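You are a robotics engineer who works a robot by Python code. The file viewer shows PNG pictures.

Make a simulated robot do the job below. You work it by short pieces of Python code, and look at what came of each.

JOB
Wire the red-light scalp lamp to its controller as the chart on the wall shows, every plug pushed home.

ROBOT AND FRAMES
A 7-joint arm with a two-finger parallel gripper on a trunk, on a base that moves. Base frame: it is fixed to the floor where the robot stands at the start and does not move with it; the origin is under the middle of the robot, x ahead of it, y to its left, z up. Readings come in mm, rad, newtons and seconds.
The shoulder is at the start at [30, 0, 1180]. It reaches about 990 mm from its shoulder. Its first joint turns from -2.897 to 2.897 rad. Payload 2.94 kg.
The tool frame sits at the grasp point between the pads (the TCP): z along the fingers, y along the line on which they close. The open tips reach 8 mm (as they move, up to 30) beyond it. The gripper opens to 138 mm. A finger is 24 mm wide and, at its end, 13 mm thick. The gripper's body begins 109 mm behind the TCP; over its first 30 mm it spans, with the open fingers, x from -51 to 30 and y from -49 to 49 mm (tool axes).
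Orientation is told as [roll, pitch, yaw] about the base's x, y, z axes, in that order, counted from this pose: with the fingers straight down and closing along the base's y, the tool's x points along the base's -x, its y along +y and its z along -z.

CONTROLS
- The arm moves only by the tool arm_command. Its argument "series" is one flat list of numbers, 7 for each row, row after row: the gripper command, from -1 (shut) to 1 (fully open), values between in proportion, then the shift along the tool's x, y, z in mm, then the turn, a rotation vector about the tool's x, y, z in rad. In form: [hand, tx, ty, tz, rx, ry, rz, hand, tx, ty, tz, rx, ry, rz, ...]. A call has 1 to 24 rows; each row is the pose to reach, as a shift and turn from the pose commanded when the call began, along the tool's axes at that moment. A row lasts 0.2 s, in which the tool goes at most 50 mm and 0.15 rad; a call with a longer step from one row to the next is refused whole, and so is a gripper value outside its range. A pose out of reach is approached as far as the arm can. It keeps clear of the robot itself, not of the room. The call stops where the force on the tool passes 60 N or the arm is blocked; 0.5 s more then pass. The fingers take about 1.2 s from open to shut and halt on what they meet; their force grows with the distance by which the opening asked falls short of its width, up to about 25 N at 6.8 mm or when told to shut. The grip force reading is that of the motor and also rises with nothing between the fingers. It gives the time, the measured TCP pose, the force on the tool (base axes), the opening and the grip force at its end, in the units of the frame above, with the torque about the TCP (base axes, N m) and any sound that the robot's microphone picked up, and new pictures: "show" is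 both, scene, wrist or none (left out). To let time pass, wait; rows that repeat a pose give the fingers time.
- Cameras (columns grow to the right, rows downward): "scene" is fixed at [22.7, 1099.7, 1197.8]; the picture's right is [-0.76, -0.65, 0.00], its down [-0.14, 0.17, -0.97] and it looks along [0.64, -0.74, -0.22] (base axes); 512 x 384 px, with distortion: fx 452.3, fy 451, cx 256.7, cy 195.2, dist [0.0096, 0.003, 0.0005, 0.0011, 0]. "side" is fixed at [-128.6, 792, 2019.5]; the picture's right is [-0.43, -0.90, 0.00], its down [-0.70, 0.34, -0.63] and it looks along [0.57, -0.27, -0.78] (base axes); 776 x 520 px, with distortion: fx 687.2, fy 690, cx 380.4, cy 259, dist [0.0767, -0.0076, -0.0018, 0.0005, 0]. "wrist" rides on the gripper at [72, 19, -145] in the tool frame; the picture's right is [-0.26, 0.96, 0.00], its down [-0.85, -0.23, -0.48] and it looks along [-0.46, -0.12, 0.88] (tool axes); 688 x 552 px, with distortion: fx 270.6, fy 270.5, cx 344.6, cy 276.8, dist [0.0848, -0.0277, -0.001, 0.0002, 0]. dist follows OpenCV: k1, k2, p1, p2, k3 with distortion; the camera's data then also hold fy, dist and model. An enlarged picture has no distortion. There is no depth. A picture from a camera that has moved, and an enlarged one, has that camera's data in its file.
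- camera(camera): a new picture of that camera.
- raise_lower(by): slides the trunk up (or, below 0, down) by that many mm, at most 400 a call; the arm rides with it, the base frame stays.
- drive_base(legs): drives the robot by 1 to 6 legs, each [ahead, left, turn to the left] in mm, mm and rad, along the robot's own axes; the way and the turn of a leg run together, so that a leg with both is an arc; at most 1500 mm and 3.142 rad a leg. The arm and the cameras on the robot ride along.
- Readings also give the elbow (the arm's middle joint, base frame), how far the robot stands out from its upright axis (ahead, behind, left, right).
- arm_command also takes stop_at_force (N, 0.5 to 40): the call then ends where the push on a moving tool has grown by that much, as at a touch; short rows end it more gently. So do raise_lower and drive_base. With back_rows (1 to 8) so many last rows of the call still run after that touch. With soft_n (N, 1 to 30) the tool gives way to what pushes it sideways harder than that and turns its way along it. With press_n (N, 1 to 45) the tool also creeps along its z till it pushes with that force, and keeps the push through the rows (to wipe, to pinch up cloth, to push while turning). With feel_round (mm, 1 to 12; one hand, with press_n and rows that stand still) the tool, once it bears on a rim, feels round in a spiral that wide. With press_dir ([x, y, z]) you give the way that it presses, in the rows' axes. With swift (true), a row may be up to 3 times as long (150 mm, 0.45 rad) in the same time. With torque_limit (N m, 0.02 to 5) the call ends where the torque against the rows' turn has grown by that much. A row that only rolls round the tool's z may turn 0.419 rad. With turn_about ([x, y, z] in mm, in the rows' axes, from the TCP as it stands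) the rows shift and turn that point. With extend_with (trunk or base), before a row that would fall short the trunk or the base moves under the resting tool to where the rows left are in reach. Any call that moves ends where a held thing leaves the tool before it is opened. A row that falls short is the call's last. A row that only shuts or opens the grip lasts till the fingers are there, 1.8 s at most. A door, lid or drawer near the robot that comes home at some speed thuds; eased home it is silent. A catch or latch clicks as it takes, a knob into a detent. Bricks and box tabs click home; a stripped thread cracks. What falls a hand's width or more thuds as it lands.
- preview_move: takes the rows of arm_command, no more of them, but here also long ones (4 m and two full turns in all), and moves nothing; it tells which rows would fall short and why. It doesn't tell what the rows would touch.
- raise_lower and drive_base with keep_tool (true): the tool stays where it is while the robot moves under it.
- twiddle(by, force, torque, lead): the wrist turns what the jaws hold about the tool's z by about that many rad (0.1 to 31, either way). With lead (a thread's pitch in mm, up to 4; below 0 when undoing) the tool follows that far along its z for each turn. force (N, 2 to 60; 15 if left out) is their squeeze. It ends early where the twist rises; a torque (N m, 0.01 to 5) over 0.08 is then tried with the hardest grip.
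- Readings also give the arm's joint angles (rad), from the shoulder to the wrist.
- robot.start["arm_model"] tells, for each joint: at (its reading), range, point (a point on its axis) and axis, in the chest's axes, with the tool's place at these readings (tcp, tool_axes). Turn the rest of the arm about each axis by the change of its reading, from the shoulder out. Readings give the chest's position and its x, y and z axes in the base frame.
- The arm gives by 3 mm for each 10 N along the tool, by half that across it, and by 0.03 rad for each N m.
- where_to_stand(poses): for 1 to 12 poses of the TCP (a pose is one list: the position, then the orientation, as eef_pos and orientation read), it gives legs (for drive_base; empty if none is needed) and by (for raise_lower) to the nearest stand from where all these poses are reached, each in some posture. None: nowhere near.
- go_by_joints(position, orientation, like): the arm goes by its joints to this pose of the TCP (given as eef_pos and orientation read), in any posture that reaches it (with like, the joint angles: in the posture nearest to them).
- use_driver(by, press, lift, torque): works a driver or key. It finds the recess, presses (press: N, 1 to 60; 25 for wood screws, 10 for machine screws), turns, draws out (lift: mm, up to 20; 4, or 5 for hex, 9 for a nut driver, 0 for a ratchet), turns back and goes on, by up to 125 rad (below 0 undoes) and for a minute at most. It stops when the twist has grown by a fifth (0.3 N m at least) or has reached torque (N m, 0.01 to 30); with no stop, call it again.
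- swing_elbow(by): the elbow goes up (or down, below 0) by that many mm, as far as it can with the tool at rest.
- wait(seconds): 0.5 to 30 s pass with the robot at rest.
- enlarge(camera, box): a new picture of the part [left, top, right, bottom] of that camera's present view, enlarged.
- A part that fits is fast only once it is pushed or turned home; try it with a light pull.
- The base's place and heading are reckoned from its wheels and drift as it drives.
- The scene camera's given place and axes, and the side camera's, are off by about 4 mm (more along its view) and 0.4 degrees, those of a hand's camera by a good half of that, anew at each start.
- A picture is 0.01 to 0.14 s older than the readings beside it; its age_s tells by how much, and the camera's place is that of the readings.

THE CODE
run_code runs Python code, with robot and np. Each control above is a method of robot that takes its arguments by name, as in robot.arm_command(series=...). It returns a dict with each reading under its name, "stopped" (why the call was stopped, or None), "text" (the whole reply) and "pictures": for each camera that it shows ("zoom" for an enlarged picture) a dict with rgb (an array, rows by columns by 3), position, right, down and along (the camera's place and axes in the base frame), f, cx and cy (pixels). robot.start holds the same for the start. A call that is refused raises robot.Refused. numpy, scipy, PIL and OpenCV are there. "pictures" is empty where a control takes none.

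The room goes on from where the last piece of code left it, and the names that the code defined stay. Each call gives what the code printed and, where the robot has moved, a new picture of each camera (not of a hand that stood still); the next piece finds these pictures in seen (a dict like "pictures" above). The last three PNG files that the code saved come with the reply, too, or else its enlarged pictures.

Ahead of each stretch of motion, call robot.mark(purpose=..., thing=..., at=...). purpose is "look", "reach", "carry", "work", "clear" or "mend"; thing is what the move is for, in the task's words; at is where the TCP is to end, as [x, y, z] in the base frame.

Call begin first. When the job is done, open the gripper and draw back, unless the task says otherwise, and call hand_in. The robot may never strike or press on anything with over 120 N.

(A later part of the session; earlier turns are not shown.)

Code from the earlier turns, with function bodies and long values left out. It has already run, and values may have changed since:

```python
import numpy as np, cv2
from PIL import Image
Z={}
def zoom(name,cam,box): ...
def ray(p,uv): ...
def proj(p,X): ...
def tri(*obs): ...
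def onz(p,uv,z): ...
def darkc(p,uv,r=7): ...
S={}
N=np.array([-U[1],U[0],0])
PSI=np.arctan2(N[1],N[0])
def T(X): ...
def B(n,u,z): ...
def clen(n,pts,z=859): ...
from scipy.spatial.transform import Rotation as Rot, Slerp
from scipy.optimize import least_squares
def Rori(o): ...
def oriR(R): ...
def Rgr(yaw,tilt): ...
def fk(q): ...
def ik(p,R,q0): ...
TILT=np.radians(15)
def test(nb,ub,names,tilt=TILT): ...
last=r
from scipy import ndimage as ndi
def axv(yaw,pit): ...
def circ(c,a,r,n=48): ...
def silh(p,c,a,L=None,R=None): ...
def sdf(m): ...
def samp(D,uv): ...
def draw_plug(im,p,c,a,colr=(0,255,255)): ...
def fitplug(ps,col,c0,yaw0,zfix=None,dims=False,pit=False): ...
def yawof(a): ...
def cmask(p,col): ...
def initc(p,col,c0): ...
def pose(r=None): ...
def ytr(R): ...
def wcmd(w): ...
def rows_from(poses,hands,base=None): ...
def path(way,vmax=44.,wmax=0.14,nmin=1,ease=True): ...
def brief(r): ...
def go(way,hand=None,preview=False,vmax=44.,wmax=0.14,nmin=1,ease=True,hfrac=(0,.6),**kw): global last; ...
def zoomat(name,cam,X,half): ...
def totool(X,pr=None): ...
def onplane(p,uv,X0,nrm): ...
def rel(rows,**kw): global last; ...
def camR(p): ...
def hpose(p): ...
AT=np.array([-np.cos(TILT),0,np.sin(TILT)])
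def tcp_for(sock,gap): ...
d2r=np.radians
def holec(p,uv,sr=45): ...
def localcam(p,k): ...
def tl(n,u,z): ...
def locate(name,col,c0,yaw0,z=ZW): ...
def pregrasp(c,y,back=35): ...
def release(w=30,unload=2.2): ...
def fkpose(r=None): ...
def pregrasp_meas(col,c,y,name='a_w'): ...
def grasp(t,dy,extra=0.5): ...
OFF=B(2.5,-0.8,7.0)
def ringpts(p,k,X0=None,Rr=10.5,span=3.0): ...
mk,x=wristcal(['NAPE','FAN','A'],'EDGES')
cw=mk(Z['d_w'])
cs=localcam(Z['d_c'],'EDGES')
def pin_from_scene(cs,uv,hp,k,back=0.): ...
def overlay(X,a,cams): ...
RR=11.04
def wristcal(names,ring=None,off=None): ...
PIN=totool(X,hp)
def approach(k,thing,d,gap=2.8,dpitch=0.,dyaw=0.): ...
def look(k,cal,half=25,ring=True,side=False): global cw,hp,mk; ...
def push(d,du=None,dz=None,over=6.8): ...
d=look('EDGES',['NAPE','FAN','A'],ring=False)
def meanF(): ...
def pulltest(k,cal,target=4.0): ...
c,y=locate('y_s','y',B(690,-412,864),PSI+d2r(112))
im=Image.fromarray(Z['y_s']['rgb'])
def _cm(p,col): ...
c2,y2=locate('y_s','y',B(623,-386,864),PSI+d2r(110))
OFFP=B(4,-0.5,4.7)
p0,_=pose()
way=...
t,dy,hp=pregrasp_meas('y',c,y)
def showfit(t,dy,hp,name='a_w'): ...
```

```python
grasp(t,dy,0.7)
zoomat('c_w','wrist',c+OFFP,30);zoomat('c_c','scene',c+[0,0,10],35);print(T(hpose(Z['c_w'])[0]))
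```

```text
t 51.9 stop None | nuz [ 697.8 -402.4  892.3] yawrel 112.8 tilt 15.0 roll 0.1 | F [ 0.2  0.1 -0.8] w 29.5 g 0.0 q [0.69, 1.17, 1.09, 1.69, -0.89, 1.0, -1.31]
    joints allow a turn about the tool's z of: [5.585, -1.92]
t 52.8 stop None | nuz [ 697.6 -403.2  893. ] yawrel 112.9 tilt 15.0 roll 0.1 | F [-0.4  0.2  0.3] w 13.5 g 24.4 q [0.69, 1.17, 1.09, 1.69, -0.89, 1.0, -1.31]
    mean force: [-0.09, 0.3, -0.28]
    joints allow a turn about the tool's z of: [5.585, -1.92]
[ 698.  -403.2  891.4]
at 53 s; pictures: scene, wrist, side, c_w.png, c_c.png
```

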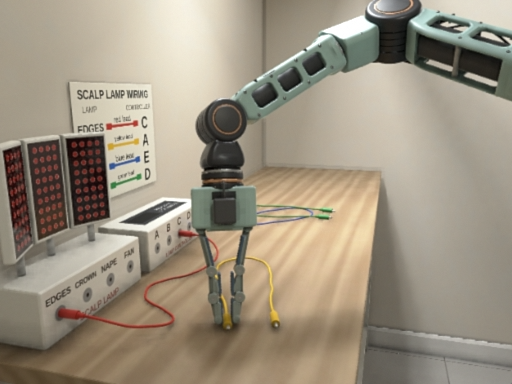

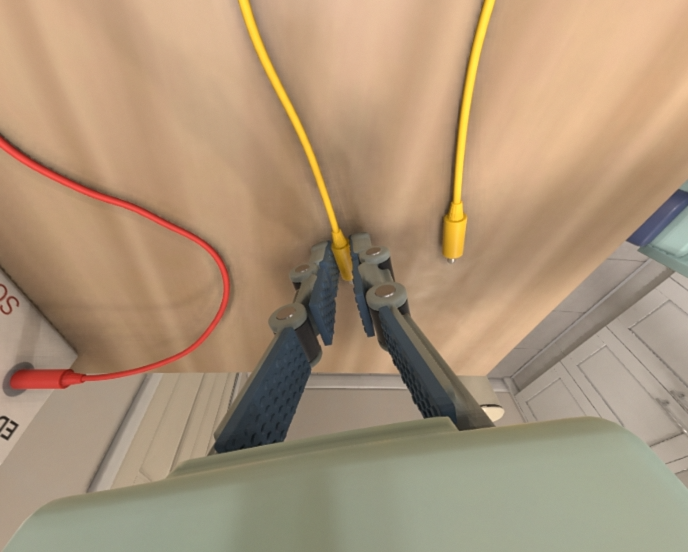

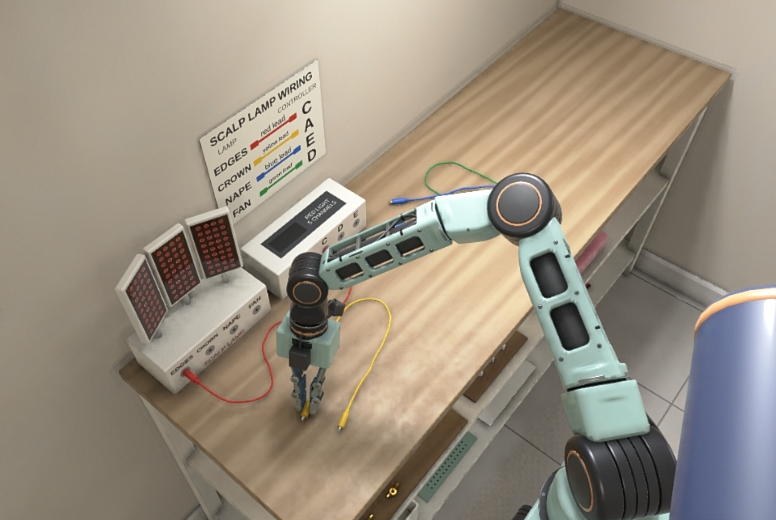

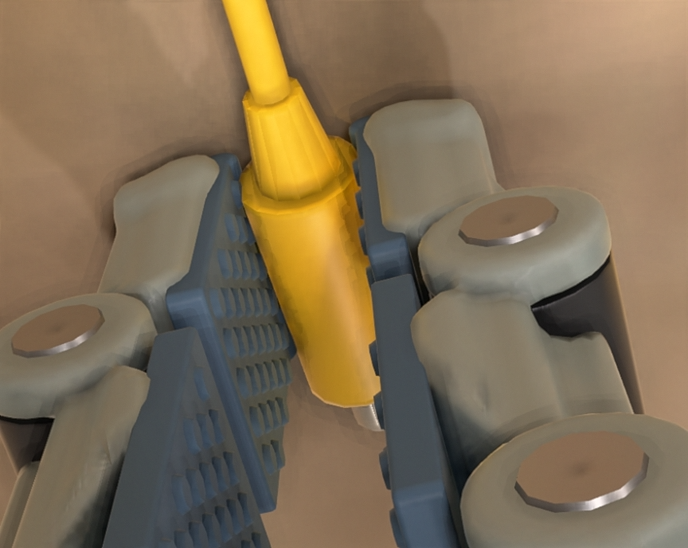

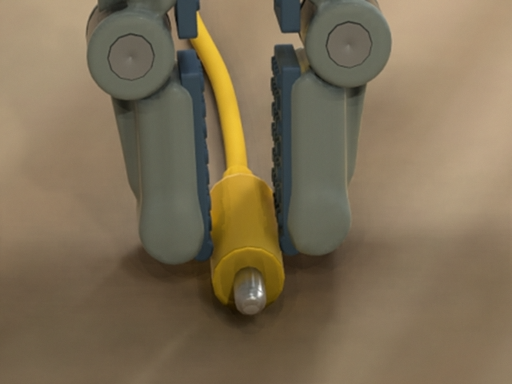

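```python
PIN=np.array([-26.3,-0.4,30.2])
robot.mark(purpose='carry',thing='yellow lead plug to controller socket A',at=tcp_for('A',0).tolist())
p0,_=pose();tgt=tcp_for('A',15)
way=[(p0+B(3,5,40),PSI+d2r(107),TILT),(B(735,-300,975),PSI+d2r(50),TILT),(tgt+B(-50,-3,14),PSI+d2r(5),TILT),(tgt,PSI,TILT)]
go(way,show='none')
def prelook(k,half=30):
    zoomat('d_w','wrist',S[k]+OFF-22*N,half);zoomat('d_c','scene',S[k]-20*N,half+3);zoomat('d_s','side',S[k]-20*N,half+12)
prelook('A')
```

```text
t 56.5 stop None | nuz [ 857.1 -231.5  924. ] yawrel -0.4 tilt 15.2 roll -0.2 | F [ 0.   0.  -0.6] w 13.5 g 25.0 q [0.52, 0.97, 0.6, 1.39, -0.7, 0.71, 0.29]
    joints allow a turn about the tool's z of: [3.84, -3.491]
at 56 s; pictures: scene, wrist, side, d_w.png, d_c.png, d_s.png
```

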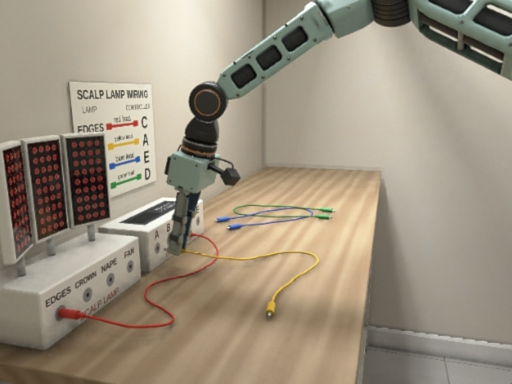

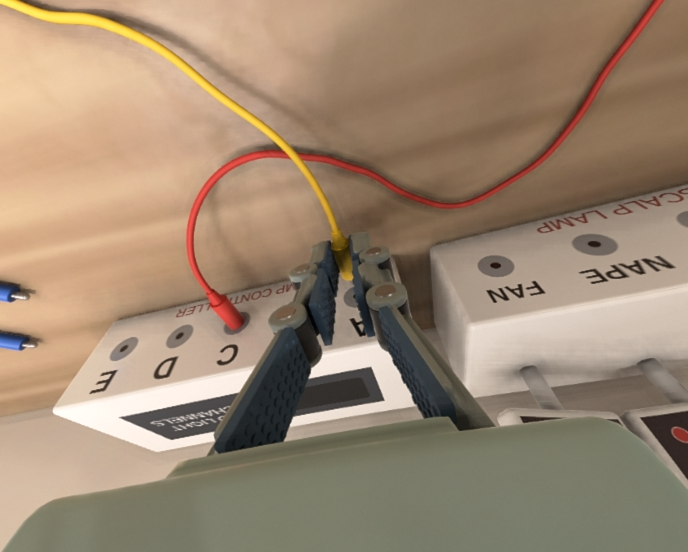

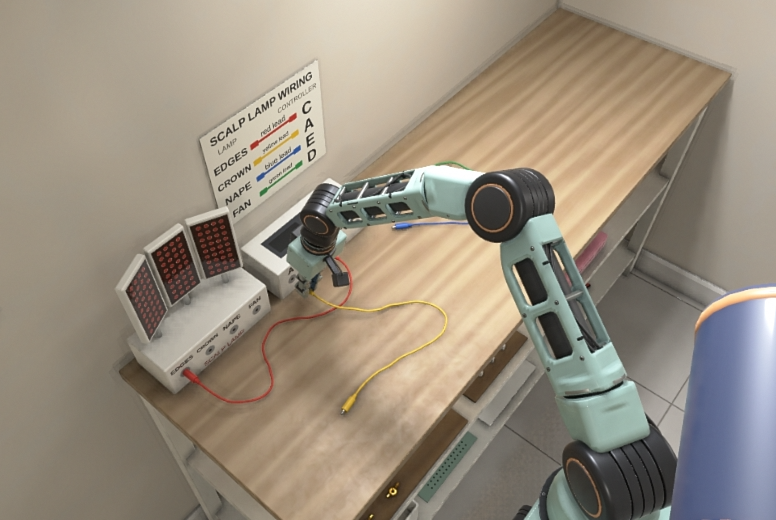

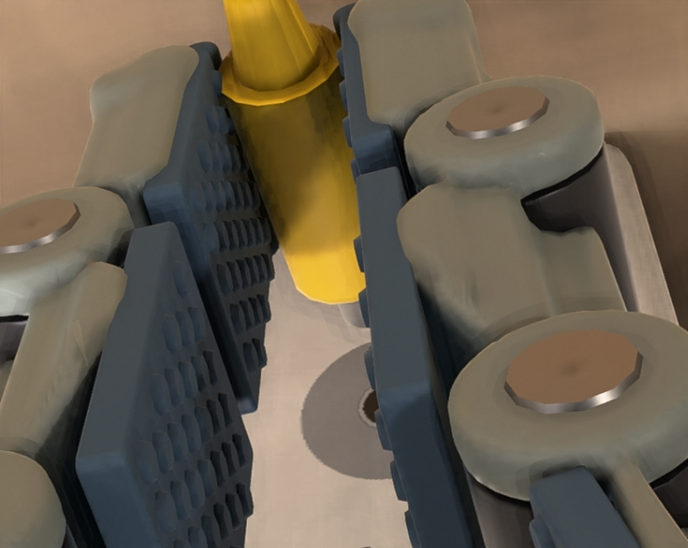

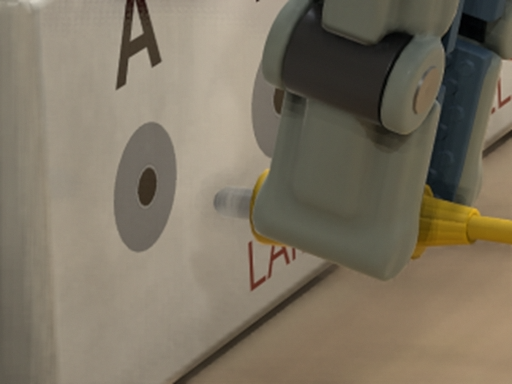

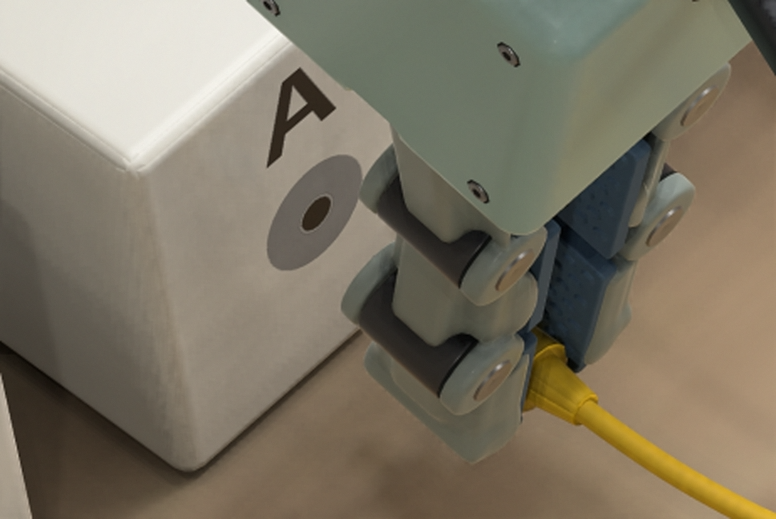

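```python
from scipy.optimize import brentq
def measure_pin(k,cal,w_edge,s_tip,s_back=None,ksc=None):
    global PIN,hp,cw,cs,mk
    mk,x=wristcal(cal,k);cw=mk(Z['d_w']);cs=localcam(Z['d_c'],ksc or k);hp=hpose(cw);a=hp[1]@AT;yv=hp[1][:,1]
    o,dr=ray(cw,w_edge);nn=np.cross(dr,a);nn/=np.linalg.norm(nn);nn*=np.sign(nn@yv)
    X=onplane(cs,s_tip,o+2.65*nn,nn);PIN=totool(X,hp);d=T(X-S[k])
    print('pin-sock',d,'in tool',PIN,'hand ypr',np.degrees(ytr(hp[1]))-[np.degrees(PSI),0,0])
    if s_back is not None:
        Xb=onplane(cs,s_back,hp[0]+hp[1]@np.array([0,-0.7,0]),yv);a=(X-Xb)/np.linalg.norm(X-Xb);print('axis deg',T(a)*57.3,np.linalg.norm(X-Xb).round(1))
    overlay(X,a,[cw,cs]);return d
d=measure_pin('A',['D','E','FAN','NAPE'],(341,309),(215,201),(473,226))
if abs(d[1])<4 and abs(d[2])<4 and -20<d[0]<-8:
    approach('A','yellow lead plug into controller socket A',d)
    d=look('A',['D','E','FAN','NAPE'])
```

```text
ring pts 31
ring rms 0.06
wristcal off [ 2.  -0.2  7. ] rot deg [-0.37, -0.05, 0.25] res mm [0.01, 0.01, -0.0, -0.03, 0.13, -0.07, -0.06, -0.01]
pin-sock [-13.1  -0.7  -1.1] in tool [-25.5   0.1  29. ] hand ypr [-0.  15.2 -0.6]
axis deg [57.3 -0.8 -0.1] 47.4
t 57.2 stop None | nuz [ 863.8 -231.5  925.2] yawrel -0.3 tilt 15.1 roll -0.2 | F [-0.1 -0.3 -0.3] w 13.5 g 25.1 q [0.51, 0.98, 0.6, 1.35, -0.69, 0.74, 0.27]
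    joints allow a turn about the tool's z of: [3.665, -3.491]
ring pts 20
ring rms 0.48
wristcal off [1.1 1.1 7.1] rot deg [-0.17, -0.04, 0.09] res mm [0.03, 0.02, -0.01, -0.01, 0.14, -0.04, -0.05, 0.01]
model pin-sock [-4.5 -0.1  0.6] hand ypr [-0.1 15.1 -0.5]
at 57 s; pictures: scene, wrist, side, o1.png, d_w.png, d_c.png
```

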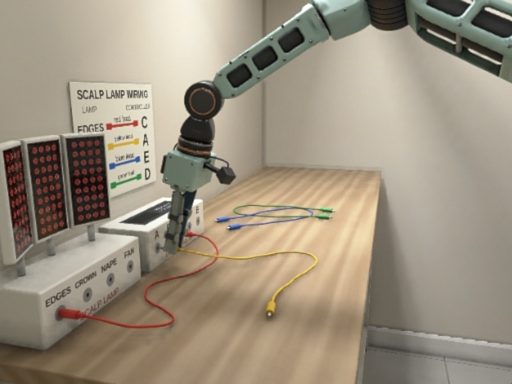

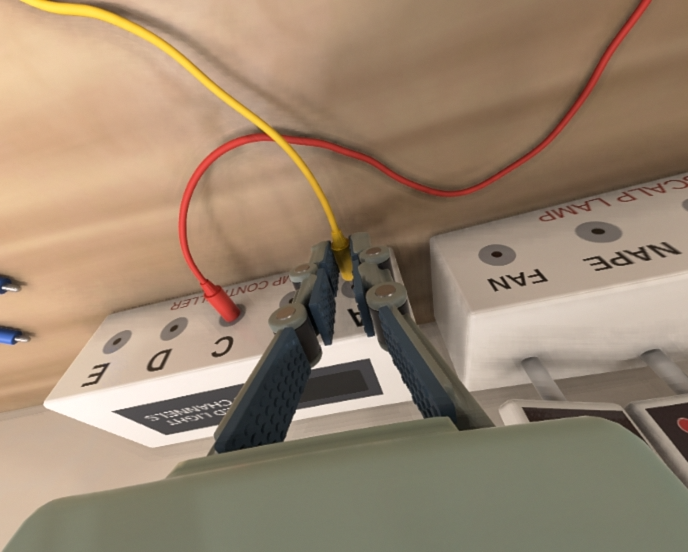

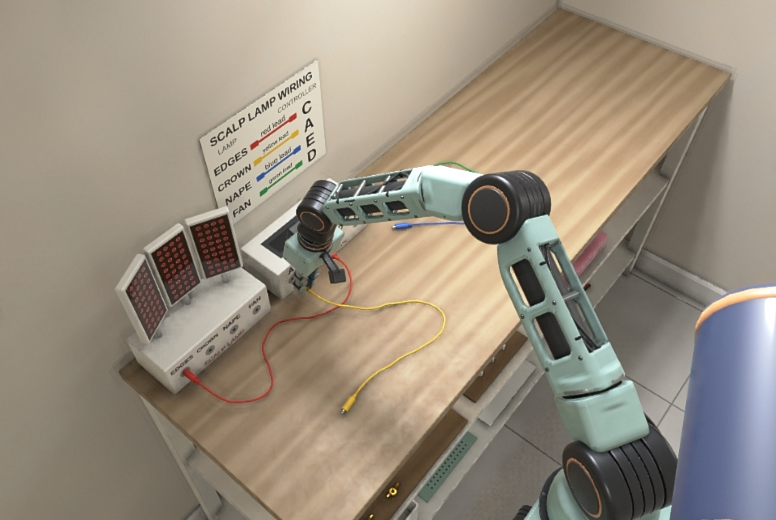

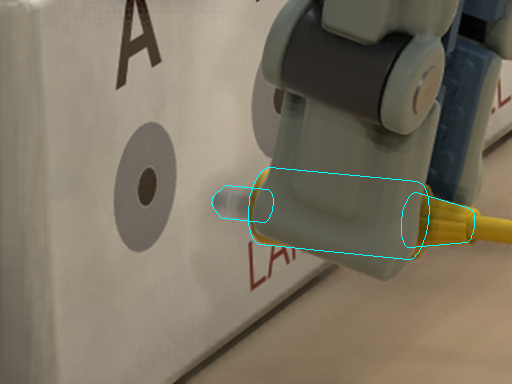

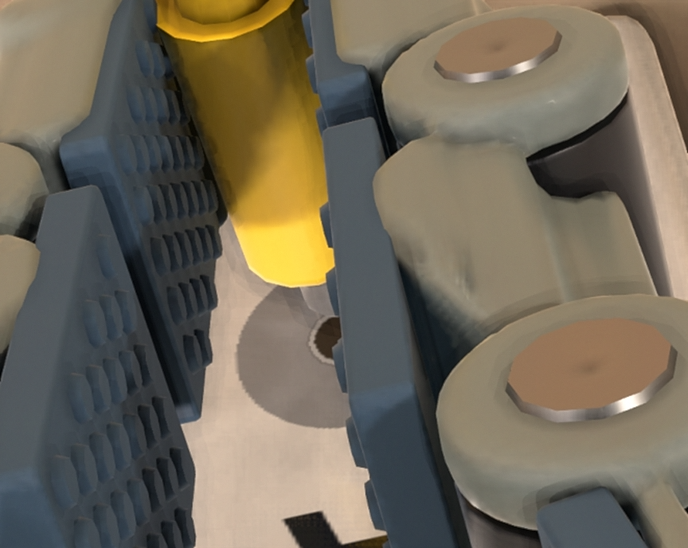

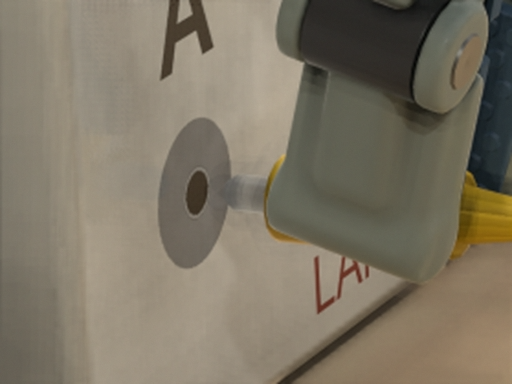

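```python
def seat(k,cal,d,**kw):
    push(d,**kw);snap='snap' in last['text'] or 'click' in last['text']
    dd=look(k,cal,ring=False)
    if snap and dd[0]>9: pulltest(k,cal);return True
    print('NOT SEATED YET');return False
seat('A',['D','E','FAN','NAPE'],np.array([-4.1,-0.1,0.4]))
zoomat('y_s','side',B(645,-360,864),60)
c,y=locate('y_s','y',B(645,-355,864),PSI+d2r(100))
im=Image.fromarray(Z['y_s']['rgb']);draw_plug(im,Z['y_s'],c,axv(y,0));im.save('y_s.png')
```

```text
t 60.4 stop None | nuz [ 879.3 -230.6  925.2] yawrel -0.3 tilt 14.3 roll -0.2 | F [-11.7  -0.7   2. ] w 13.5 g 25.0 q [0.48, 1.03, 0.61, 1.24, -0.67, 0.8, 0.24]
    mean force: [-11.02, -4.85, 2.2]
    joints allow a turn about the tool's z of: [3.665, -3.491]
    heard: snap
wristcal off [ 1.9 -1.   6.6] rot deg [-0.35, 0.01, 0.12] res mm [-0.02, 0.03, 0.01, -0.01, 0.04, -0.01, -0.03, -0.0]
model pin-sock [ 9.9 -0.3 -0.3] hand ypr [-0.1 14.3 -0.6]
t 61.7 stop None | nuz [ 878.8 -230.6  924.7] yawrel -0.2 tilt 15.2 roll -0.2 | F [ 3.5  1.5 -3.4] w 13.5 g 25.2 q [0.49, 1.02, 0.6, 1.28, -0.68, 0.76, 0.25]
    mean force: [3.65, 1.52, -3.5]
    joints allow a turn about the tool's z of: [3.665, -3.491]
wristcal off [1.9 0.9 7.6] rot deg [-0.34, 0.0, 0.05] res mm [-0.02, 0.04, 0.01, -0.02, 0.06, -0.01, -0.04, -0.01]
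pull [ 4.   0.1 -3.5] pin-sock [10.  -0.3 -0.2]
y_s [ 635.8 -356.5  864.1] yawrel 97.9 res 0.09
at 62 s; pictures: scene, wrist, side, d_w.png, d_c.png, y_s.png
```

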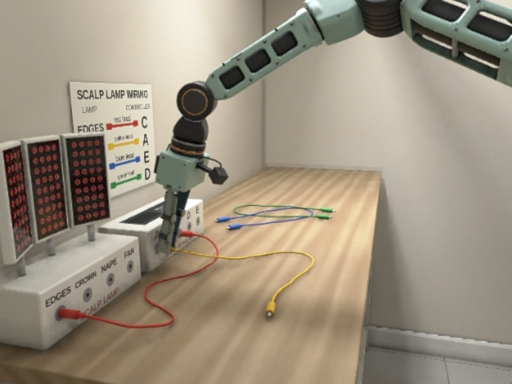

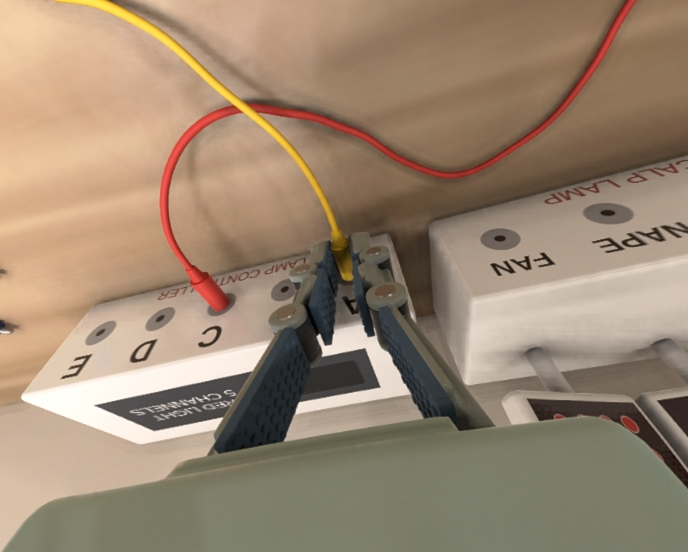

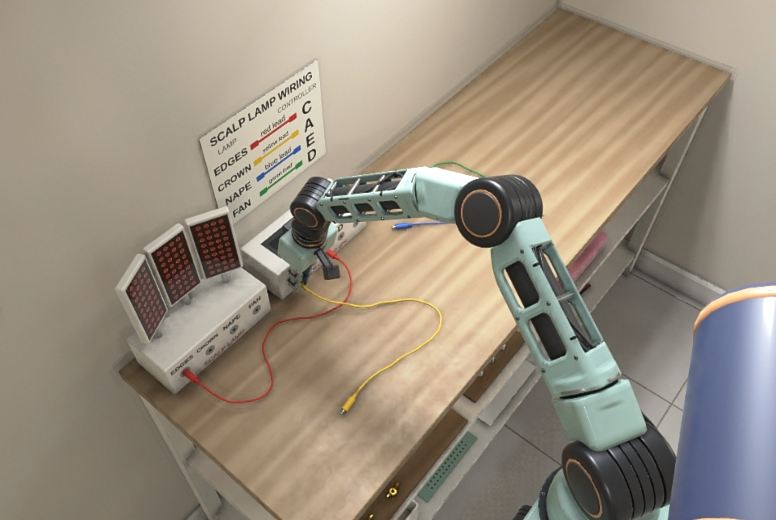

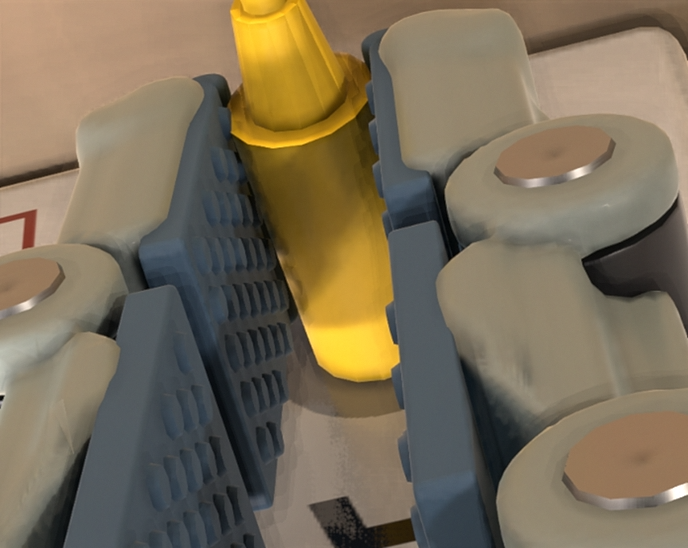

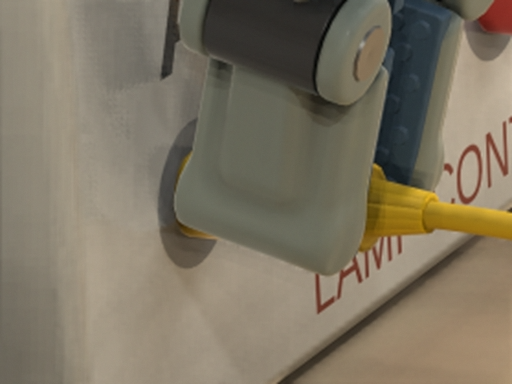

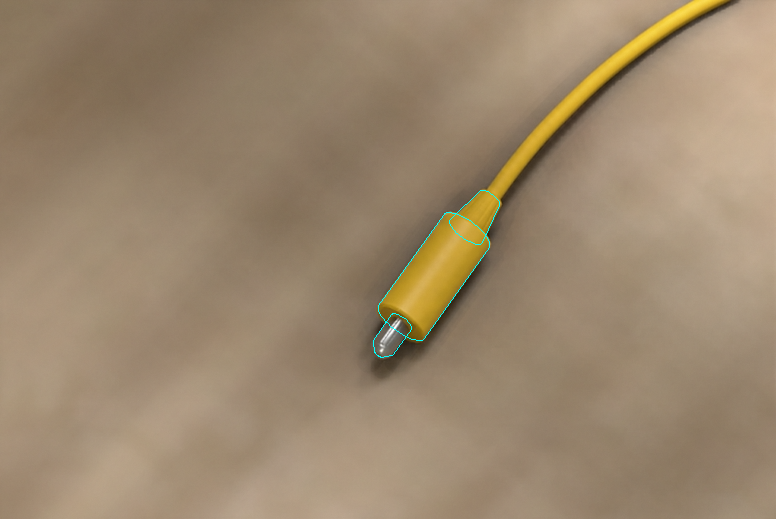

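```python
OFFP=B(5,-0.7,4.7)
p0,_=pose()
robot.mark(purpose='clear',thing='yellow lead plug in socket A',at=(p0+B(-12,0,38)).tolist())
release(unload=2.2)
robot.mark(purpose='reach',thing='yellow lead, second plug',at=pregrasp(c,y,0).tolist())
way=[(p0+B(-14,0,38),PSI,TILT),(B(760,-280,985),PSI+d2r(45),TILT),(pregrasp(c,y,58),y-d2r(8),TILT),(pregrasp(c,y),y,TILT)]
go(way,show='none')
zoomat('a_w','wrist',c+[0,0,10],45);t,dy,hp=pregrasp_meas('y',c,y);showfit(t,dy,hp);zoomat('a_c','scene',S['A']-15*N,40)
```

```text
t 62.4 stop None | nuz [ 878.9 -231.   927.4] yawrel -0.2 tilt 15.2 roll -0.2 | F [ 0.2 -0.1  0.3] w 30.0 g 0.1 q [0.49, 1.02, 0.6, 1.28, -0.68, 0.77, 0.25]
    joints allow a turn about the tool's z of: [3.665, -3.491]
t 65.9 stop None | nuz [ 641.8 -336.4  922.2] yawrel 98.1 tilt 15.4 roll 0.1 | F [ 0.8 -0.2  0.3] w 30.0 g 0.1 q [0.96, 1.0, 1.12, 1.96, -0.82, 0.87, -1.16]
    joints allow a turn about the tool's z of: [5.76, -2.094]
z cam/eef/fk [924.  922.2] 922.0
a_w [ 642.  -357.1  869.5] yawrel 97.3 res 0.10
plug in tool [-4.9 -3.  57.9] dyaw -0.7
at 66 s; pictures: scene, wrist, side, a_w.png, a_c.png
```

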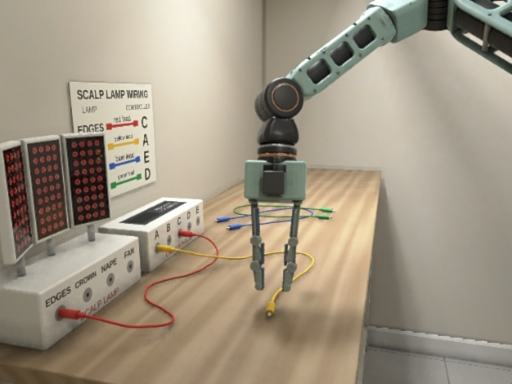

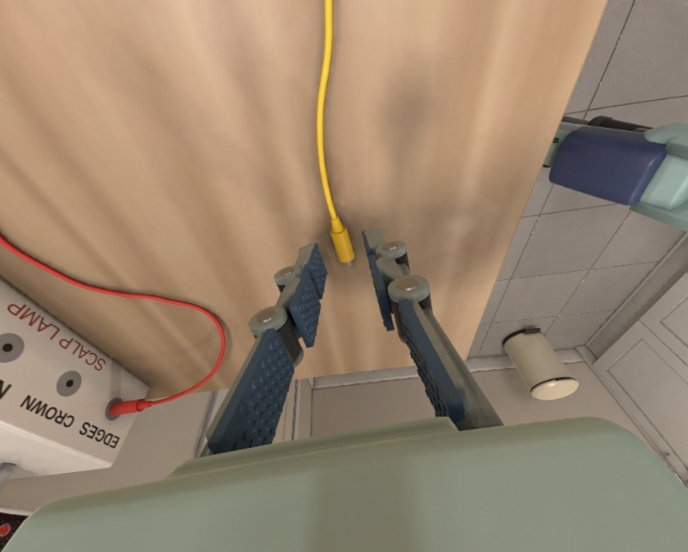

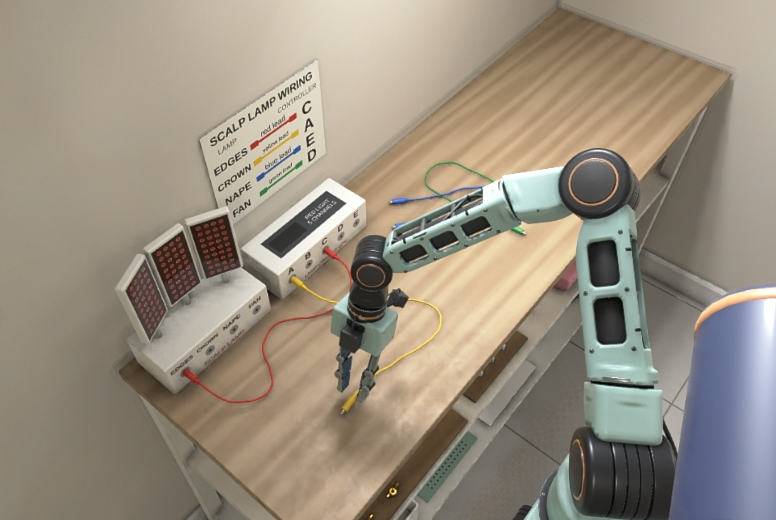

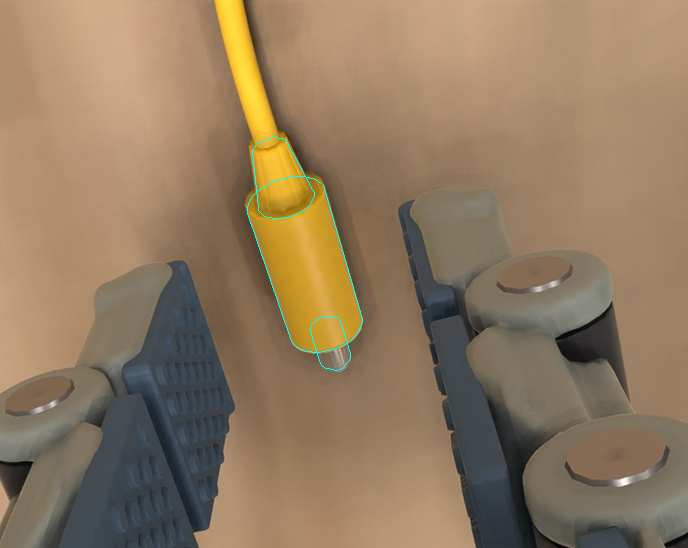

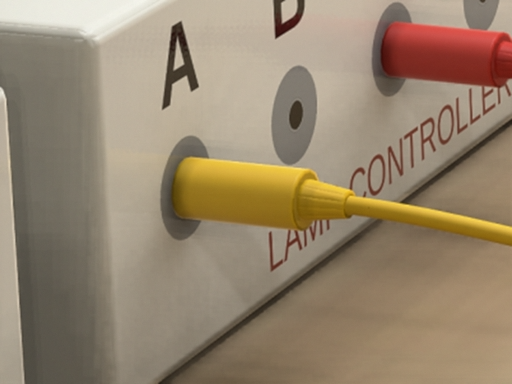

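```python
grasp(t,dy,0.7)
def carry(k,thing,mid,gap=15):
    robot.mark(purpose='carry',thing=thing,at=tcp_for(k,0).tolist())
    tgt=tcp_for(k,gap);go(mid+[(tgt+B(-45,0,16),PSI+np.sign(mid[-1][1]-PSI)*d2r(4),TILT),(tgt,PSI,TILT)],show='none');prelook(k)
if 11.5<last['width']<14.5:
    PIN=np.array([-26,-0.2,29.7]);p0,_=pose()
    carry('CROWN','yellow lead plug to lamp socket CROWN',[(p0+B(3,-3,40),PSI+d2r(92),TILT),(B(730,-425,975),PSI+d2r(40),TILT)])
```

```text
t 67.2 stop None | nuz [ 642.5 -347.4  891.3] yawrel 97.2 tilt 15.1 roll 0.1 | F [0.3 0.3 0.4] w 29.7 g 0.1 q [0.9, 1.03, 1.04, 1.96, -0.87, 0.8, -1.11]
    joints allow a turn about the tool's z of: [5.585, -2.094]
t 68.1 stop None | nuz [ 642.5 -346.9  890.3] yawrel 97.2 tilt 15.1 roll 0.1 | F [ 0.2 -0.6 -1.1] w 13.3 g 24.8 q [0.9, 1.03, 1.04, 1.96, -0.87, 0.79, -1.11]
    mean force: [-0.57, 0.16, -0.01]
    joints allow a turn about the tool's z of: [5.585, -2.094]
t 71.7 stop None | nuz [ 855.7 -450.1  928.2] yawrel 0.1 tilt 15.4 roll -0.1 | F [-0.9 -0.2 -0.3] w 13.3 g 24.6 q [0.08, 0.94, 0.49, 1.37, -0.68, 0.72, 0.65]
    joints allow a turn about the tool's z of: [3.316, -3.84]
at 72 s; pictures: scene, wrist, side, d_w.png, d_c.png, d_s.png
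```

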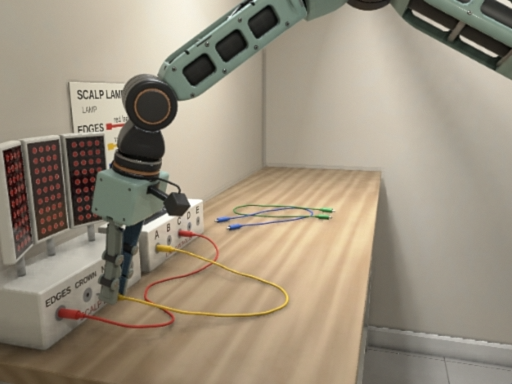

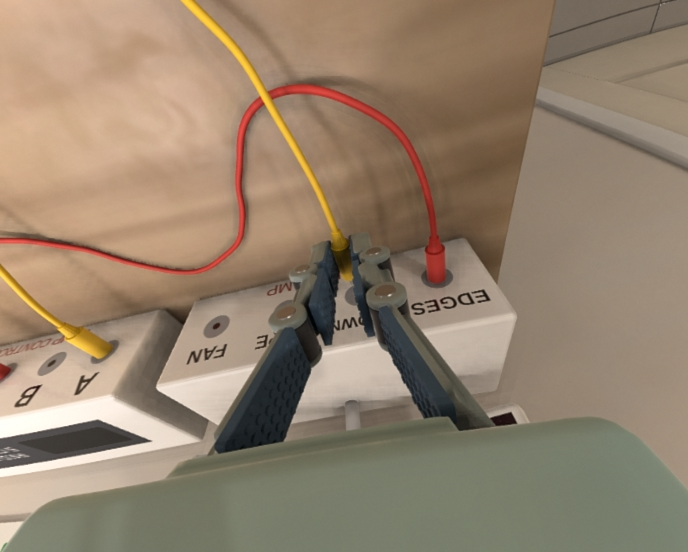

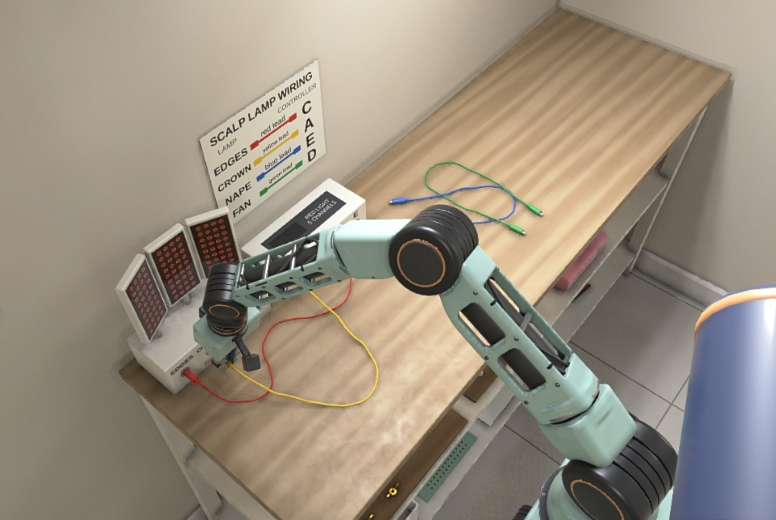

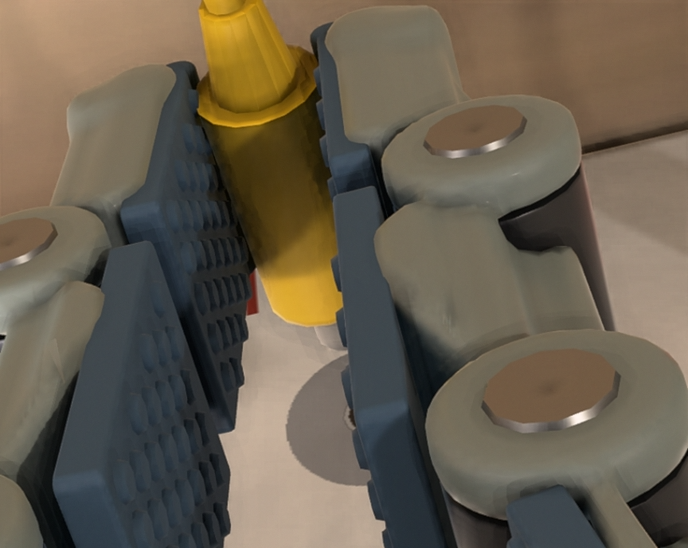

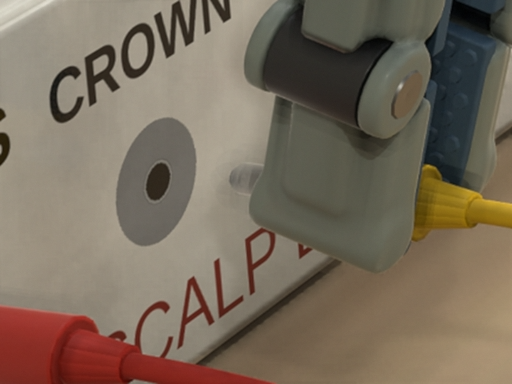

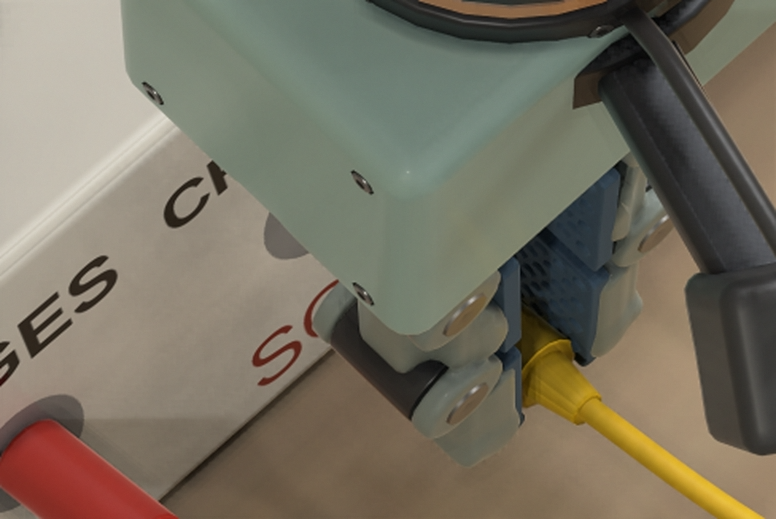

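```python
def wristcal(names,ring=None,off=None):
    """names: 'X' = open hole, 'X*' = ring only"""
    off=OFF if off is None else off;ob=[];full=robot.camera(camera='wrist')['pictures']['wrist']
    def zm(k):
        uv=proj(full,S[k]+off);u=np.clip(uv[0],51,637);v=np.clip(uv[1],41,511)
        return robot.enlarge(camera='wrist',box=[int(u-50),int(v-40),int(u+50),int(v+40)])['pictures']['zoom']
    rings=[k[:-1] for k in names if k.endswith('*')]+([ring] if ring else [])
    for k in names:
        if k.endswith('*'): continue
        p=zm(k);h,sz=holec(p,proj(p,S[k]+off),90);ob.append((k,p,h))
    def mk(p,x):
        R=Rot.from_rotvec(x[3:]).as_matrix();q=dict(p);q['position']=np.array(p['position'])-x[:3]
        for a in('right','down','along'):q[a]=R@np.array(p[a])
        return q
    rg=[]
    def rres(x,k,p,pts):
        q=mk(p,x);return np.array([np.linalg.norm(onplane(q,uv,S[k],N)-S[k])-RR for uv in pts])
    def f(x):
        o=[(proj(mk(p,x),S[k])-h)*np.linalg.norm(S[k]-p['position'])/p['f']/0.15 for k,p,h in ob]
        for k,p,pts in rg: o.append(rres(x,k,p,pts)/0.15/np.sqrt(len(pts)/3))
        return np.concatenate(o+[x[3:]/0.005,(x[:3]-off)/5])
    s=least_squares(f,np.r_[off,0,0,0],x_scale=[1,1,1,.01,.01,.01]);x=s.x
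    for k in rings:
        k+='_ring';p=zm(k);pts=ringpts(mk(p,x),k,Rr=RR)
        if len(pts)>8:
            rr=rres(x,k,p,pts);pts=pts[np.abs(rr-np.median(rr))<1.2];rg.append((k,p,pts))
    if rg:
        s=least_squares(f,x,x_scale=[1,1,1,.01,.01,.01],loss='soft_l1',f_scale=.5);x=s.x
        print('rings',[(k,len(pts),float(np.sqrt(np.mean(rres(x,k,p,pts)**2)).round(2))) for k,p,pts in rg])
    print('wristcal off',T(x[:3]),'rot deg',np.degrees(T(x[3:])).round(2).tolist(),'res mm',(s.fun[:2*len(ob)]*.15).round(2).tolist())
    return (lambda p:mk(p,x)),x
CAL=['FAN','B','EDGES*']
d=measure_pin('CROWN',CAL,(316,332),(231,178),(472,210))
if abs(d[1])<4 and abs(d[2])<4 and -20<d[0]<-8:
    approach('CROWN','yellow lead plug into lamp socket CROWN',d)
    d=look('CROWN',CAL)
```

```text
rings [('CROWN_ring', 26, 0.03)]
wristcal off [3.5 1.2 6.3] rot deg [-0.15, -0.01, 0.17] res mm [-0.01, -0.07, 0.0, 0.02]
pin-sock [-14.6   0.5   2.2] in tool [-25.7  -0.2  28.8] hand ypr [ 0.2 15.4 -0.3]
axis deg [57.3 -0.8 -0. ] 47.1
t 72.4 stop None | nuz [ 868.4 -449.8  923. ] yawrel 0.2 tilt 14.8 roll 0.0 | F [-0.7  0.4  0.2] w 13.3 g 24.7 q [0.08, 0.98, 0.49, 1.29, -0.67, 0.77, 0.61]
    joints allow a turn about the tool's z of: [3.316, -3.84]
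rings [('CROWN_ring', 13, 0.03)]
wristcal off [ 2.8 -1.3  7.5] rot deg [-0.19, -0.03, 0.25] res mm [-0.01, -0.11, 0.01, 0.03]
model pin-sock [-1.7  0.1 -1.4] hand ypr [ 0.3 14.8 -0.4]
at 72 s; pictures: scene, wrist, side, o1.png, d_w.png, d_c.png
```

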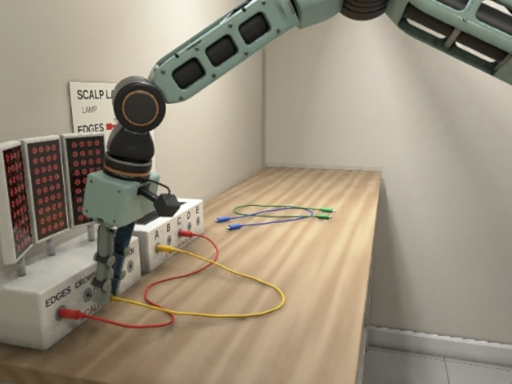

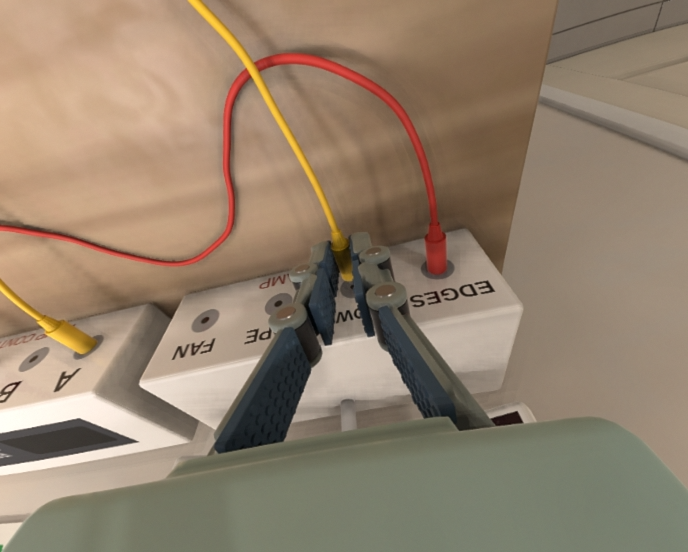

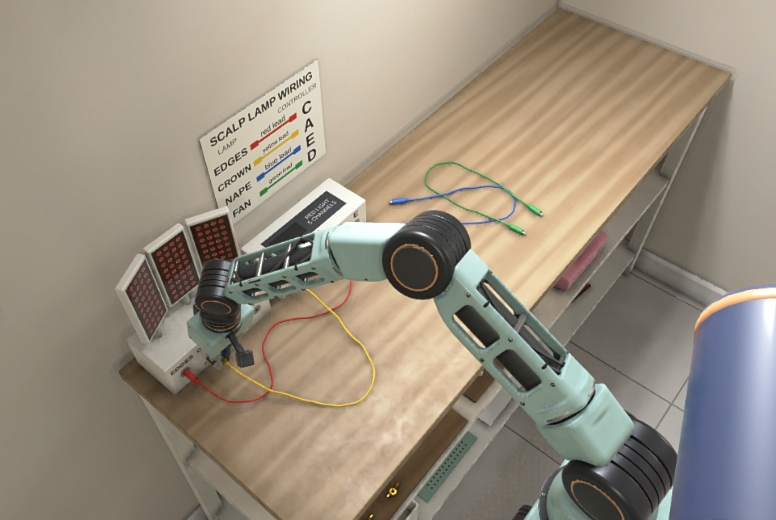

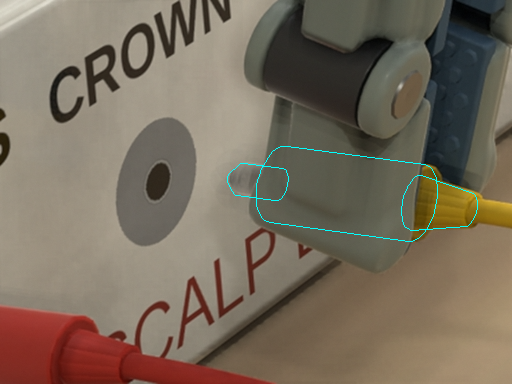

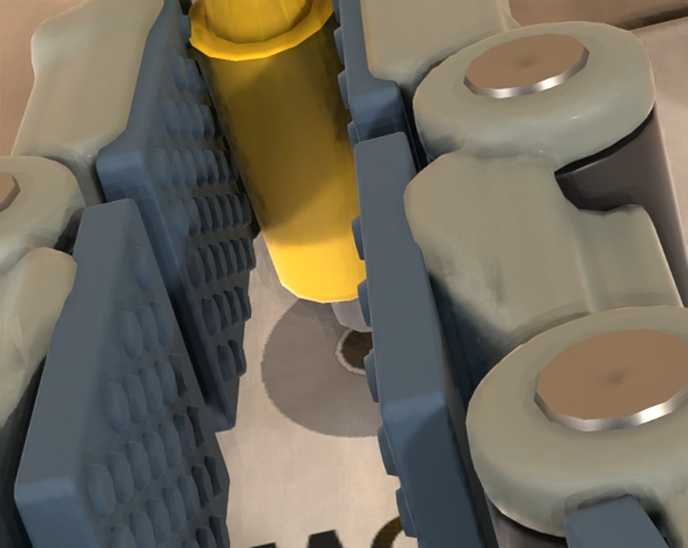

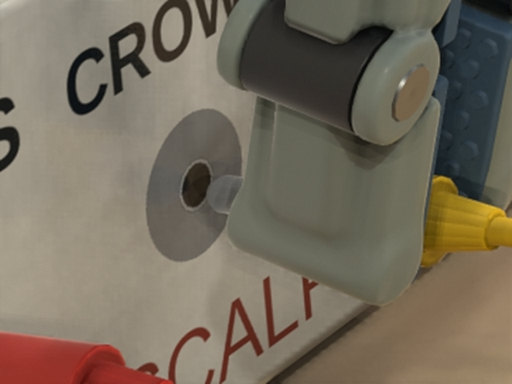

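```python
seat('CROWN',['FAN','B'],np.array([-1.8,0.1,-1.2]))
zoom('s_bg','side',[380,140,560,260])
cb1,yb1=locate('s_bg','b',B(890,105,864),PSI+d2r(47));cb2,yb2=locate('s_bg','b',B(836,50,864),PSI+d2r(49))
cg1,yg1=locate('s_bg','g',B(633,283,864),PSI+d2r(170));cg2,yg2=locate('s_bg','g',B(633,205,864),PSI+d2r(181))
im=Image.fromarray(Z['s_bg']['rgb'])
for c_,y_ in[(cb1,yb1),(cb2,yb2),(cg1,yg1),(cg2,yg2)]: draw_plug(im,Z['s_bg'],c_,axv(y_,0))
im.save('s_bg.png')
```

```text
t 75.4 stop None | nuz [ 880.2 -451.5  925. ] yawrel 0.0 tilt 14.1 roll -0.2 | F [-11.4   1.5   1.5] w 13.3 g 25.2 q [0.06, 1.02, 0.5, 1.2, -0.65, 0.83, 0.58]
    mean force: [-10.42, -7.62, 1.61]
    joints allow a turn about the tool's z of: [3.316, -3.84]
    heard: snap
wristcal off [ 1.5 -0.2  6.4] rot deg [-0.14, 0.01, 0.17] res mm [-0.0, -0.02, 0.0, 0.01]
model pin-sock [ 9.7 -0.6  0.5] hand ypr [ 0.2 14.2 -0.6]
t 76.7 stop None | nuz [ 879.6 -450.7  924.5] yawrel 0.1 tilt 15.4 roll -0.1 | F [ 6.2  0.2 -1.4] w 13.3 g 24.4 q [0.07, 1.0, 0.49, 1.25, -0.66, 0.78, 0.6]
    mean force: [5.34, 2.5, -1.14]
    joints allow a turn about the tool's z of: [3.316, -3.84]
wristcal off [3.3 0.8 5.9] rot deg [-0.28, 0.0, 0.25] res mm [-0.0, -0.03, 0.0, 0.03]
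pull [ 5.9 -0.1 -1.1] pin-sock [ 9.9 -0.5  0.5]
s_bg [888.6 104.9 864.1] yawrel 48.9 res 0.77
s_bg [888.6 104.9 864.1] yawrel 48.9 res 0.77
s_bg [629.8 281.2 864.1] yawrel 172.7 res 0.18
s_bg [630.7 205.8 864.1] yawrel 183.1 res 0.17
at 77 s; pictures: scene, wrist, side, d_w.png, d_c.png, s_bg.png
```

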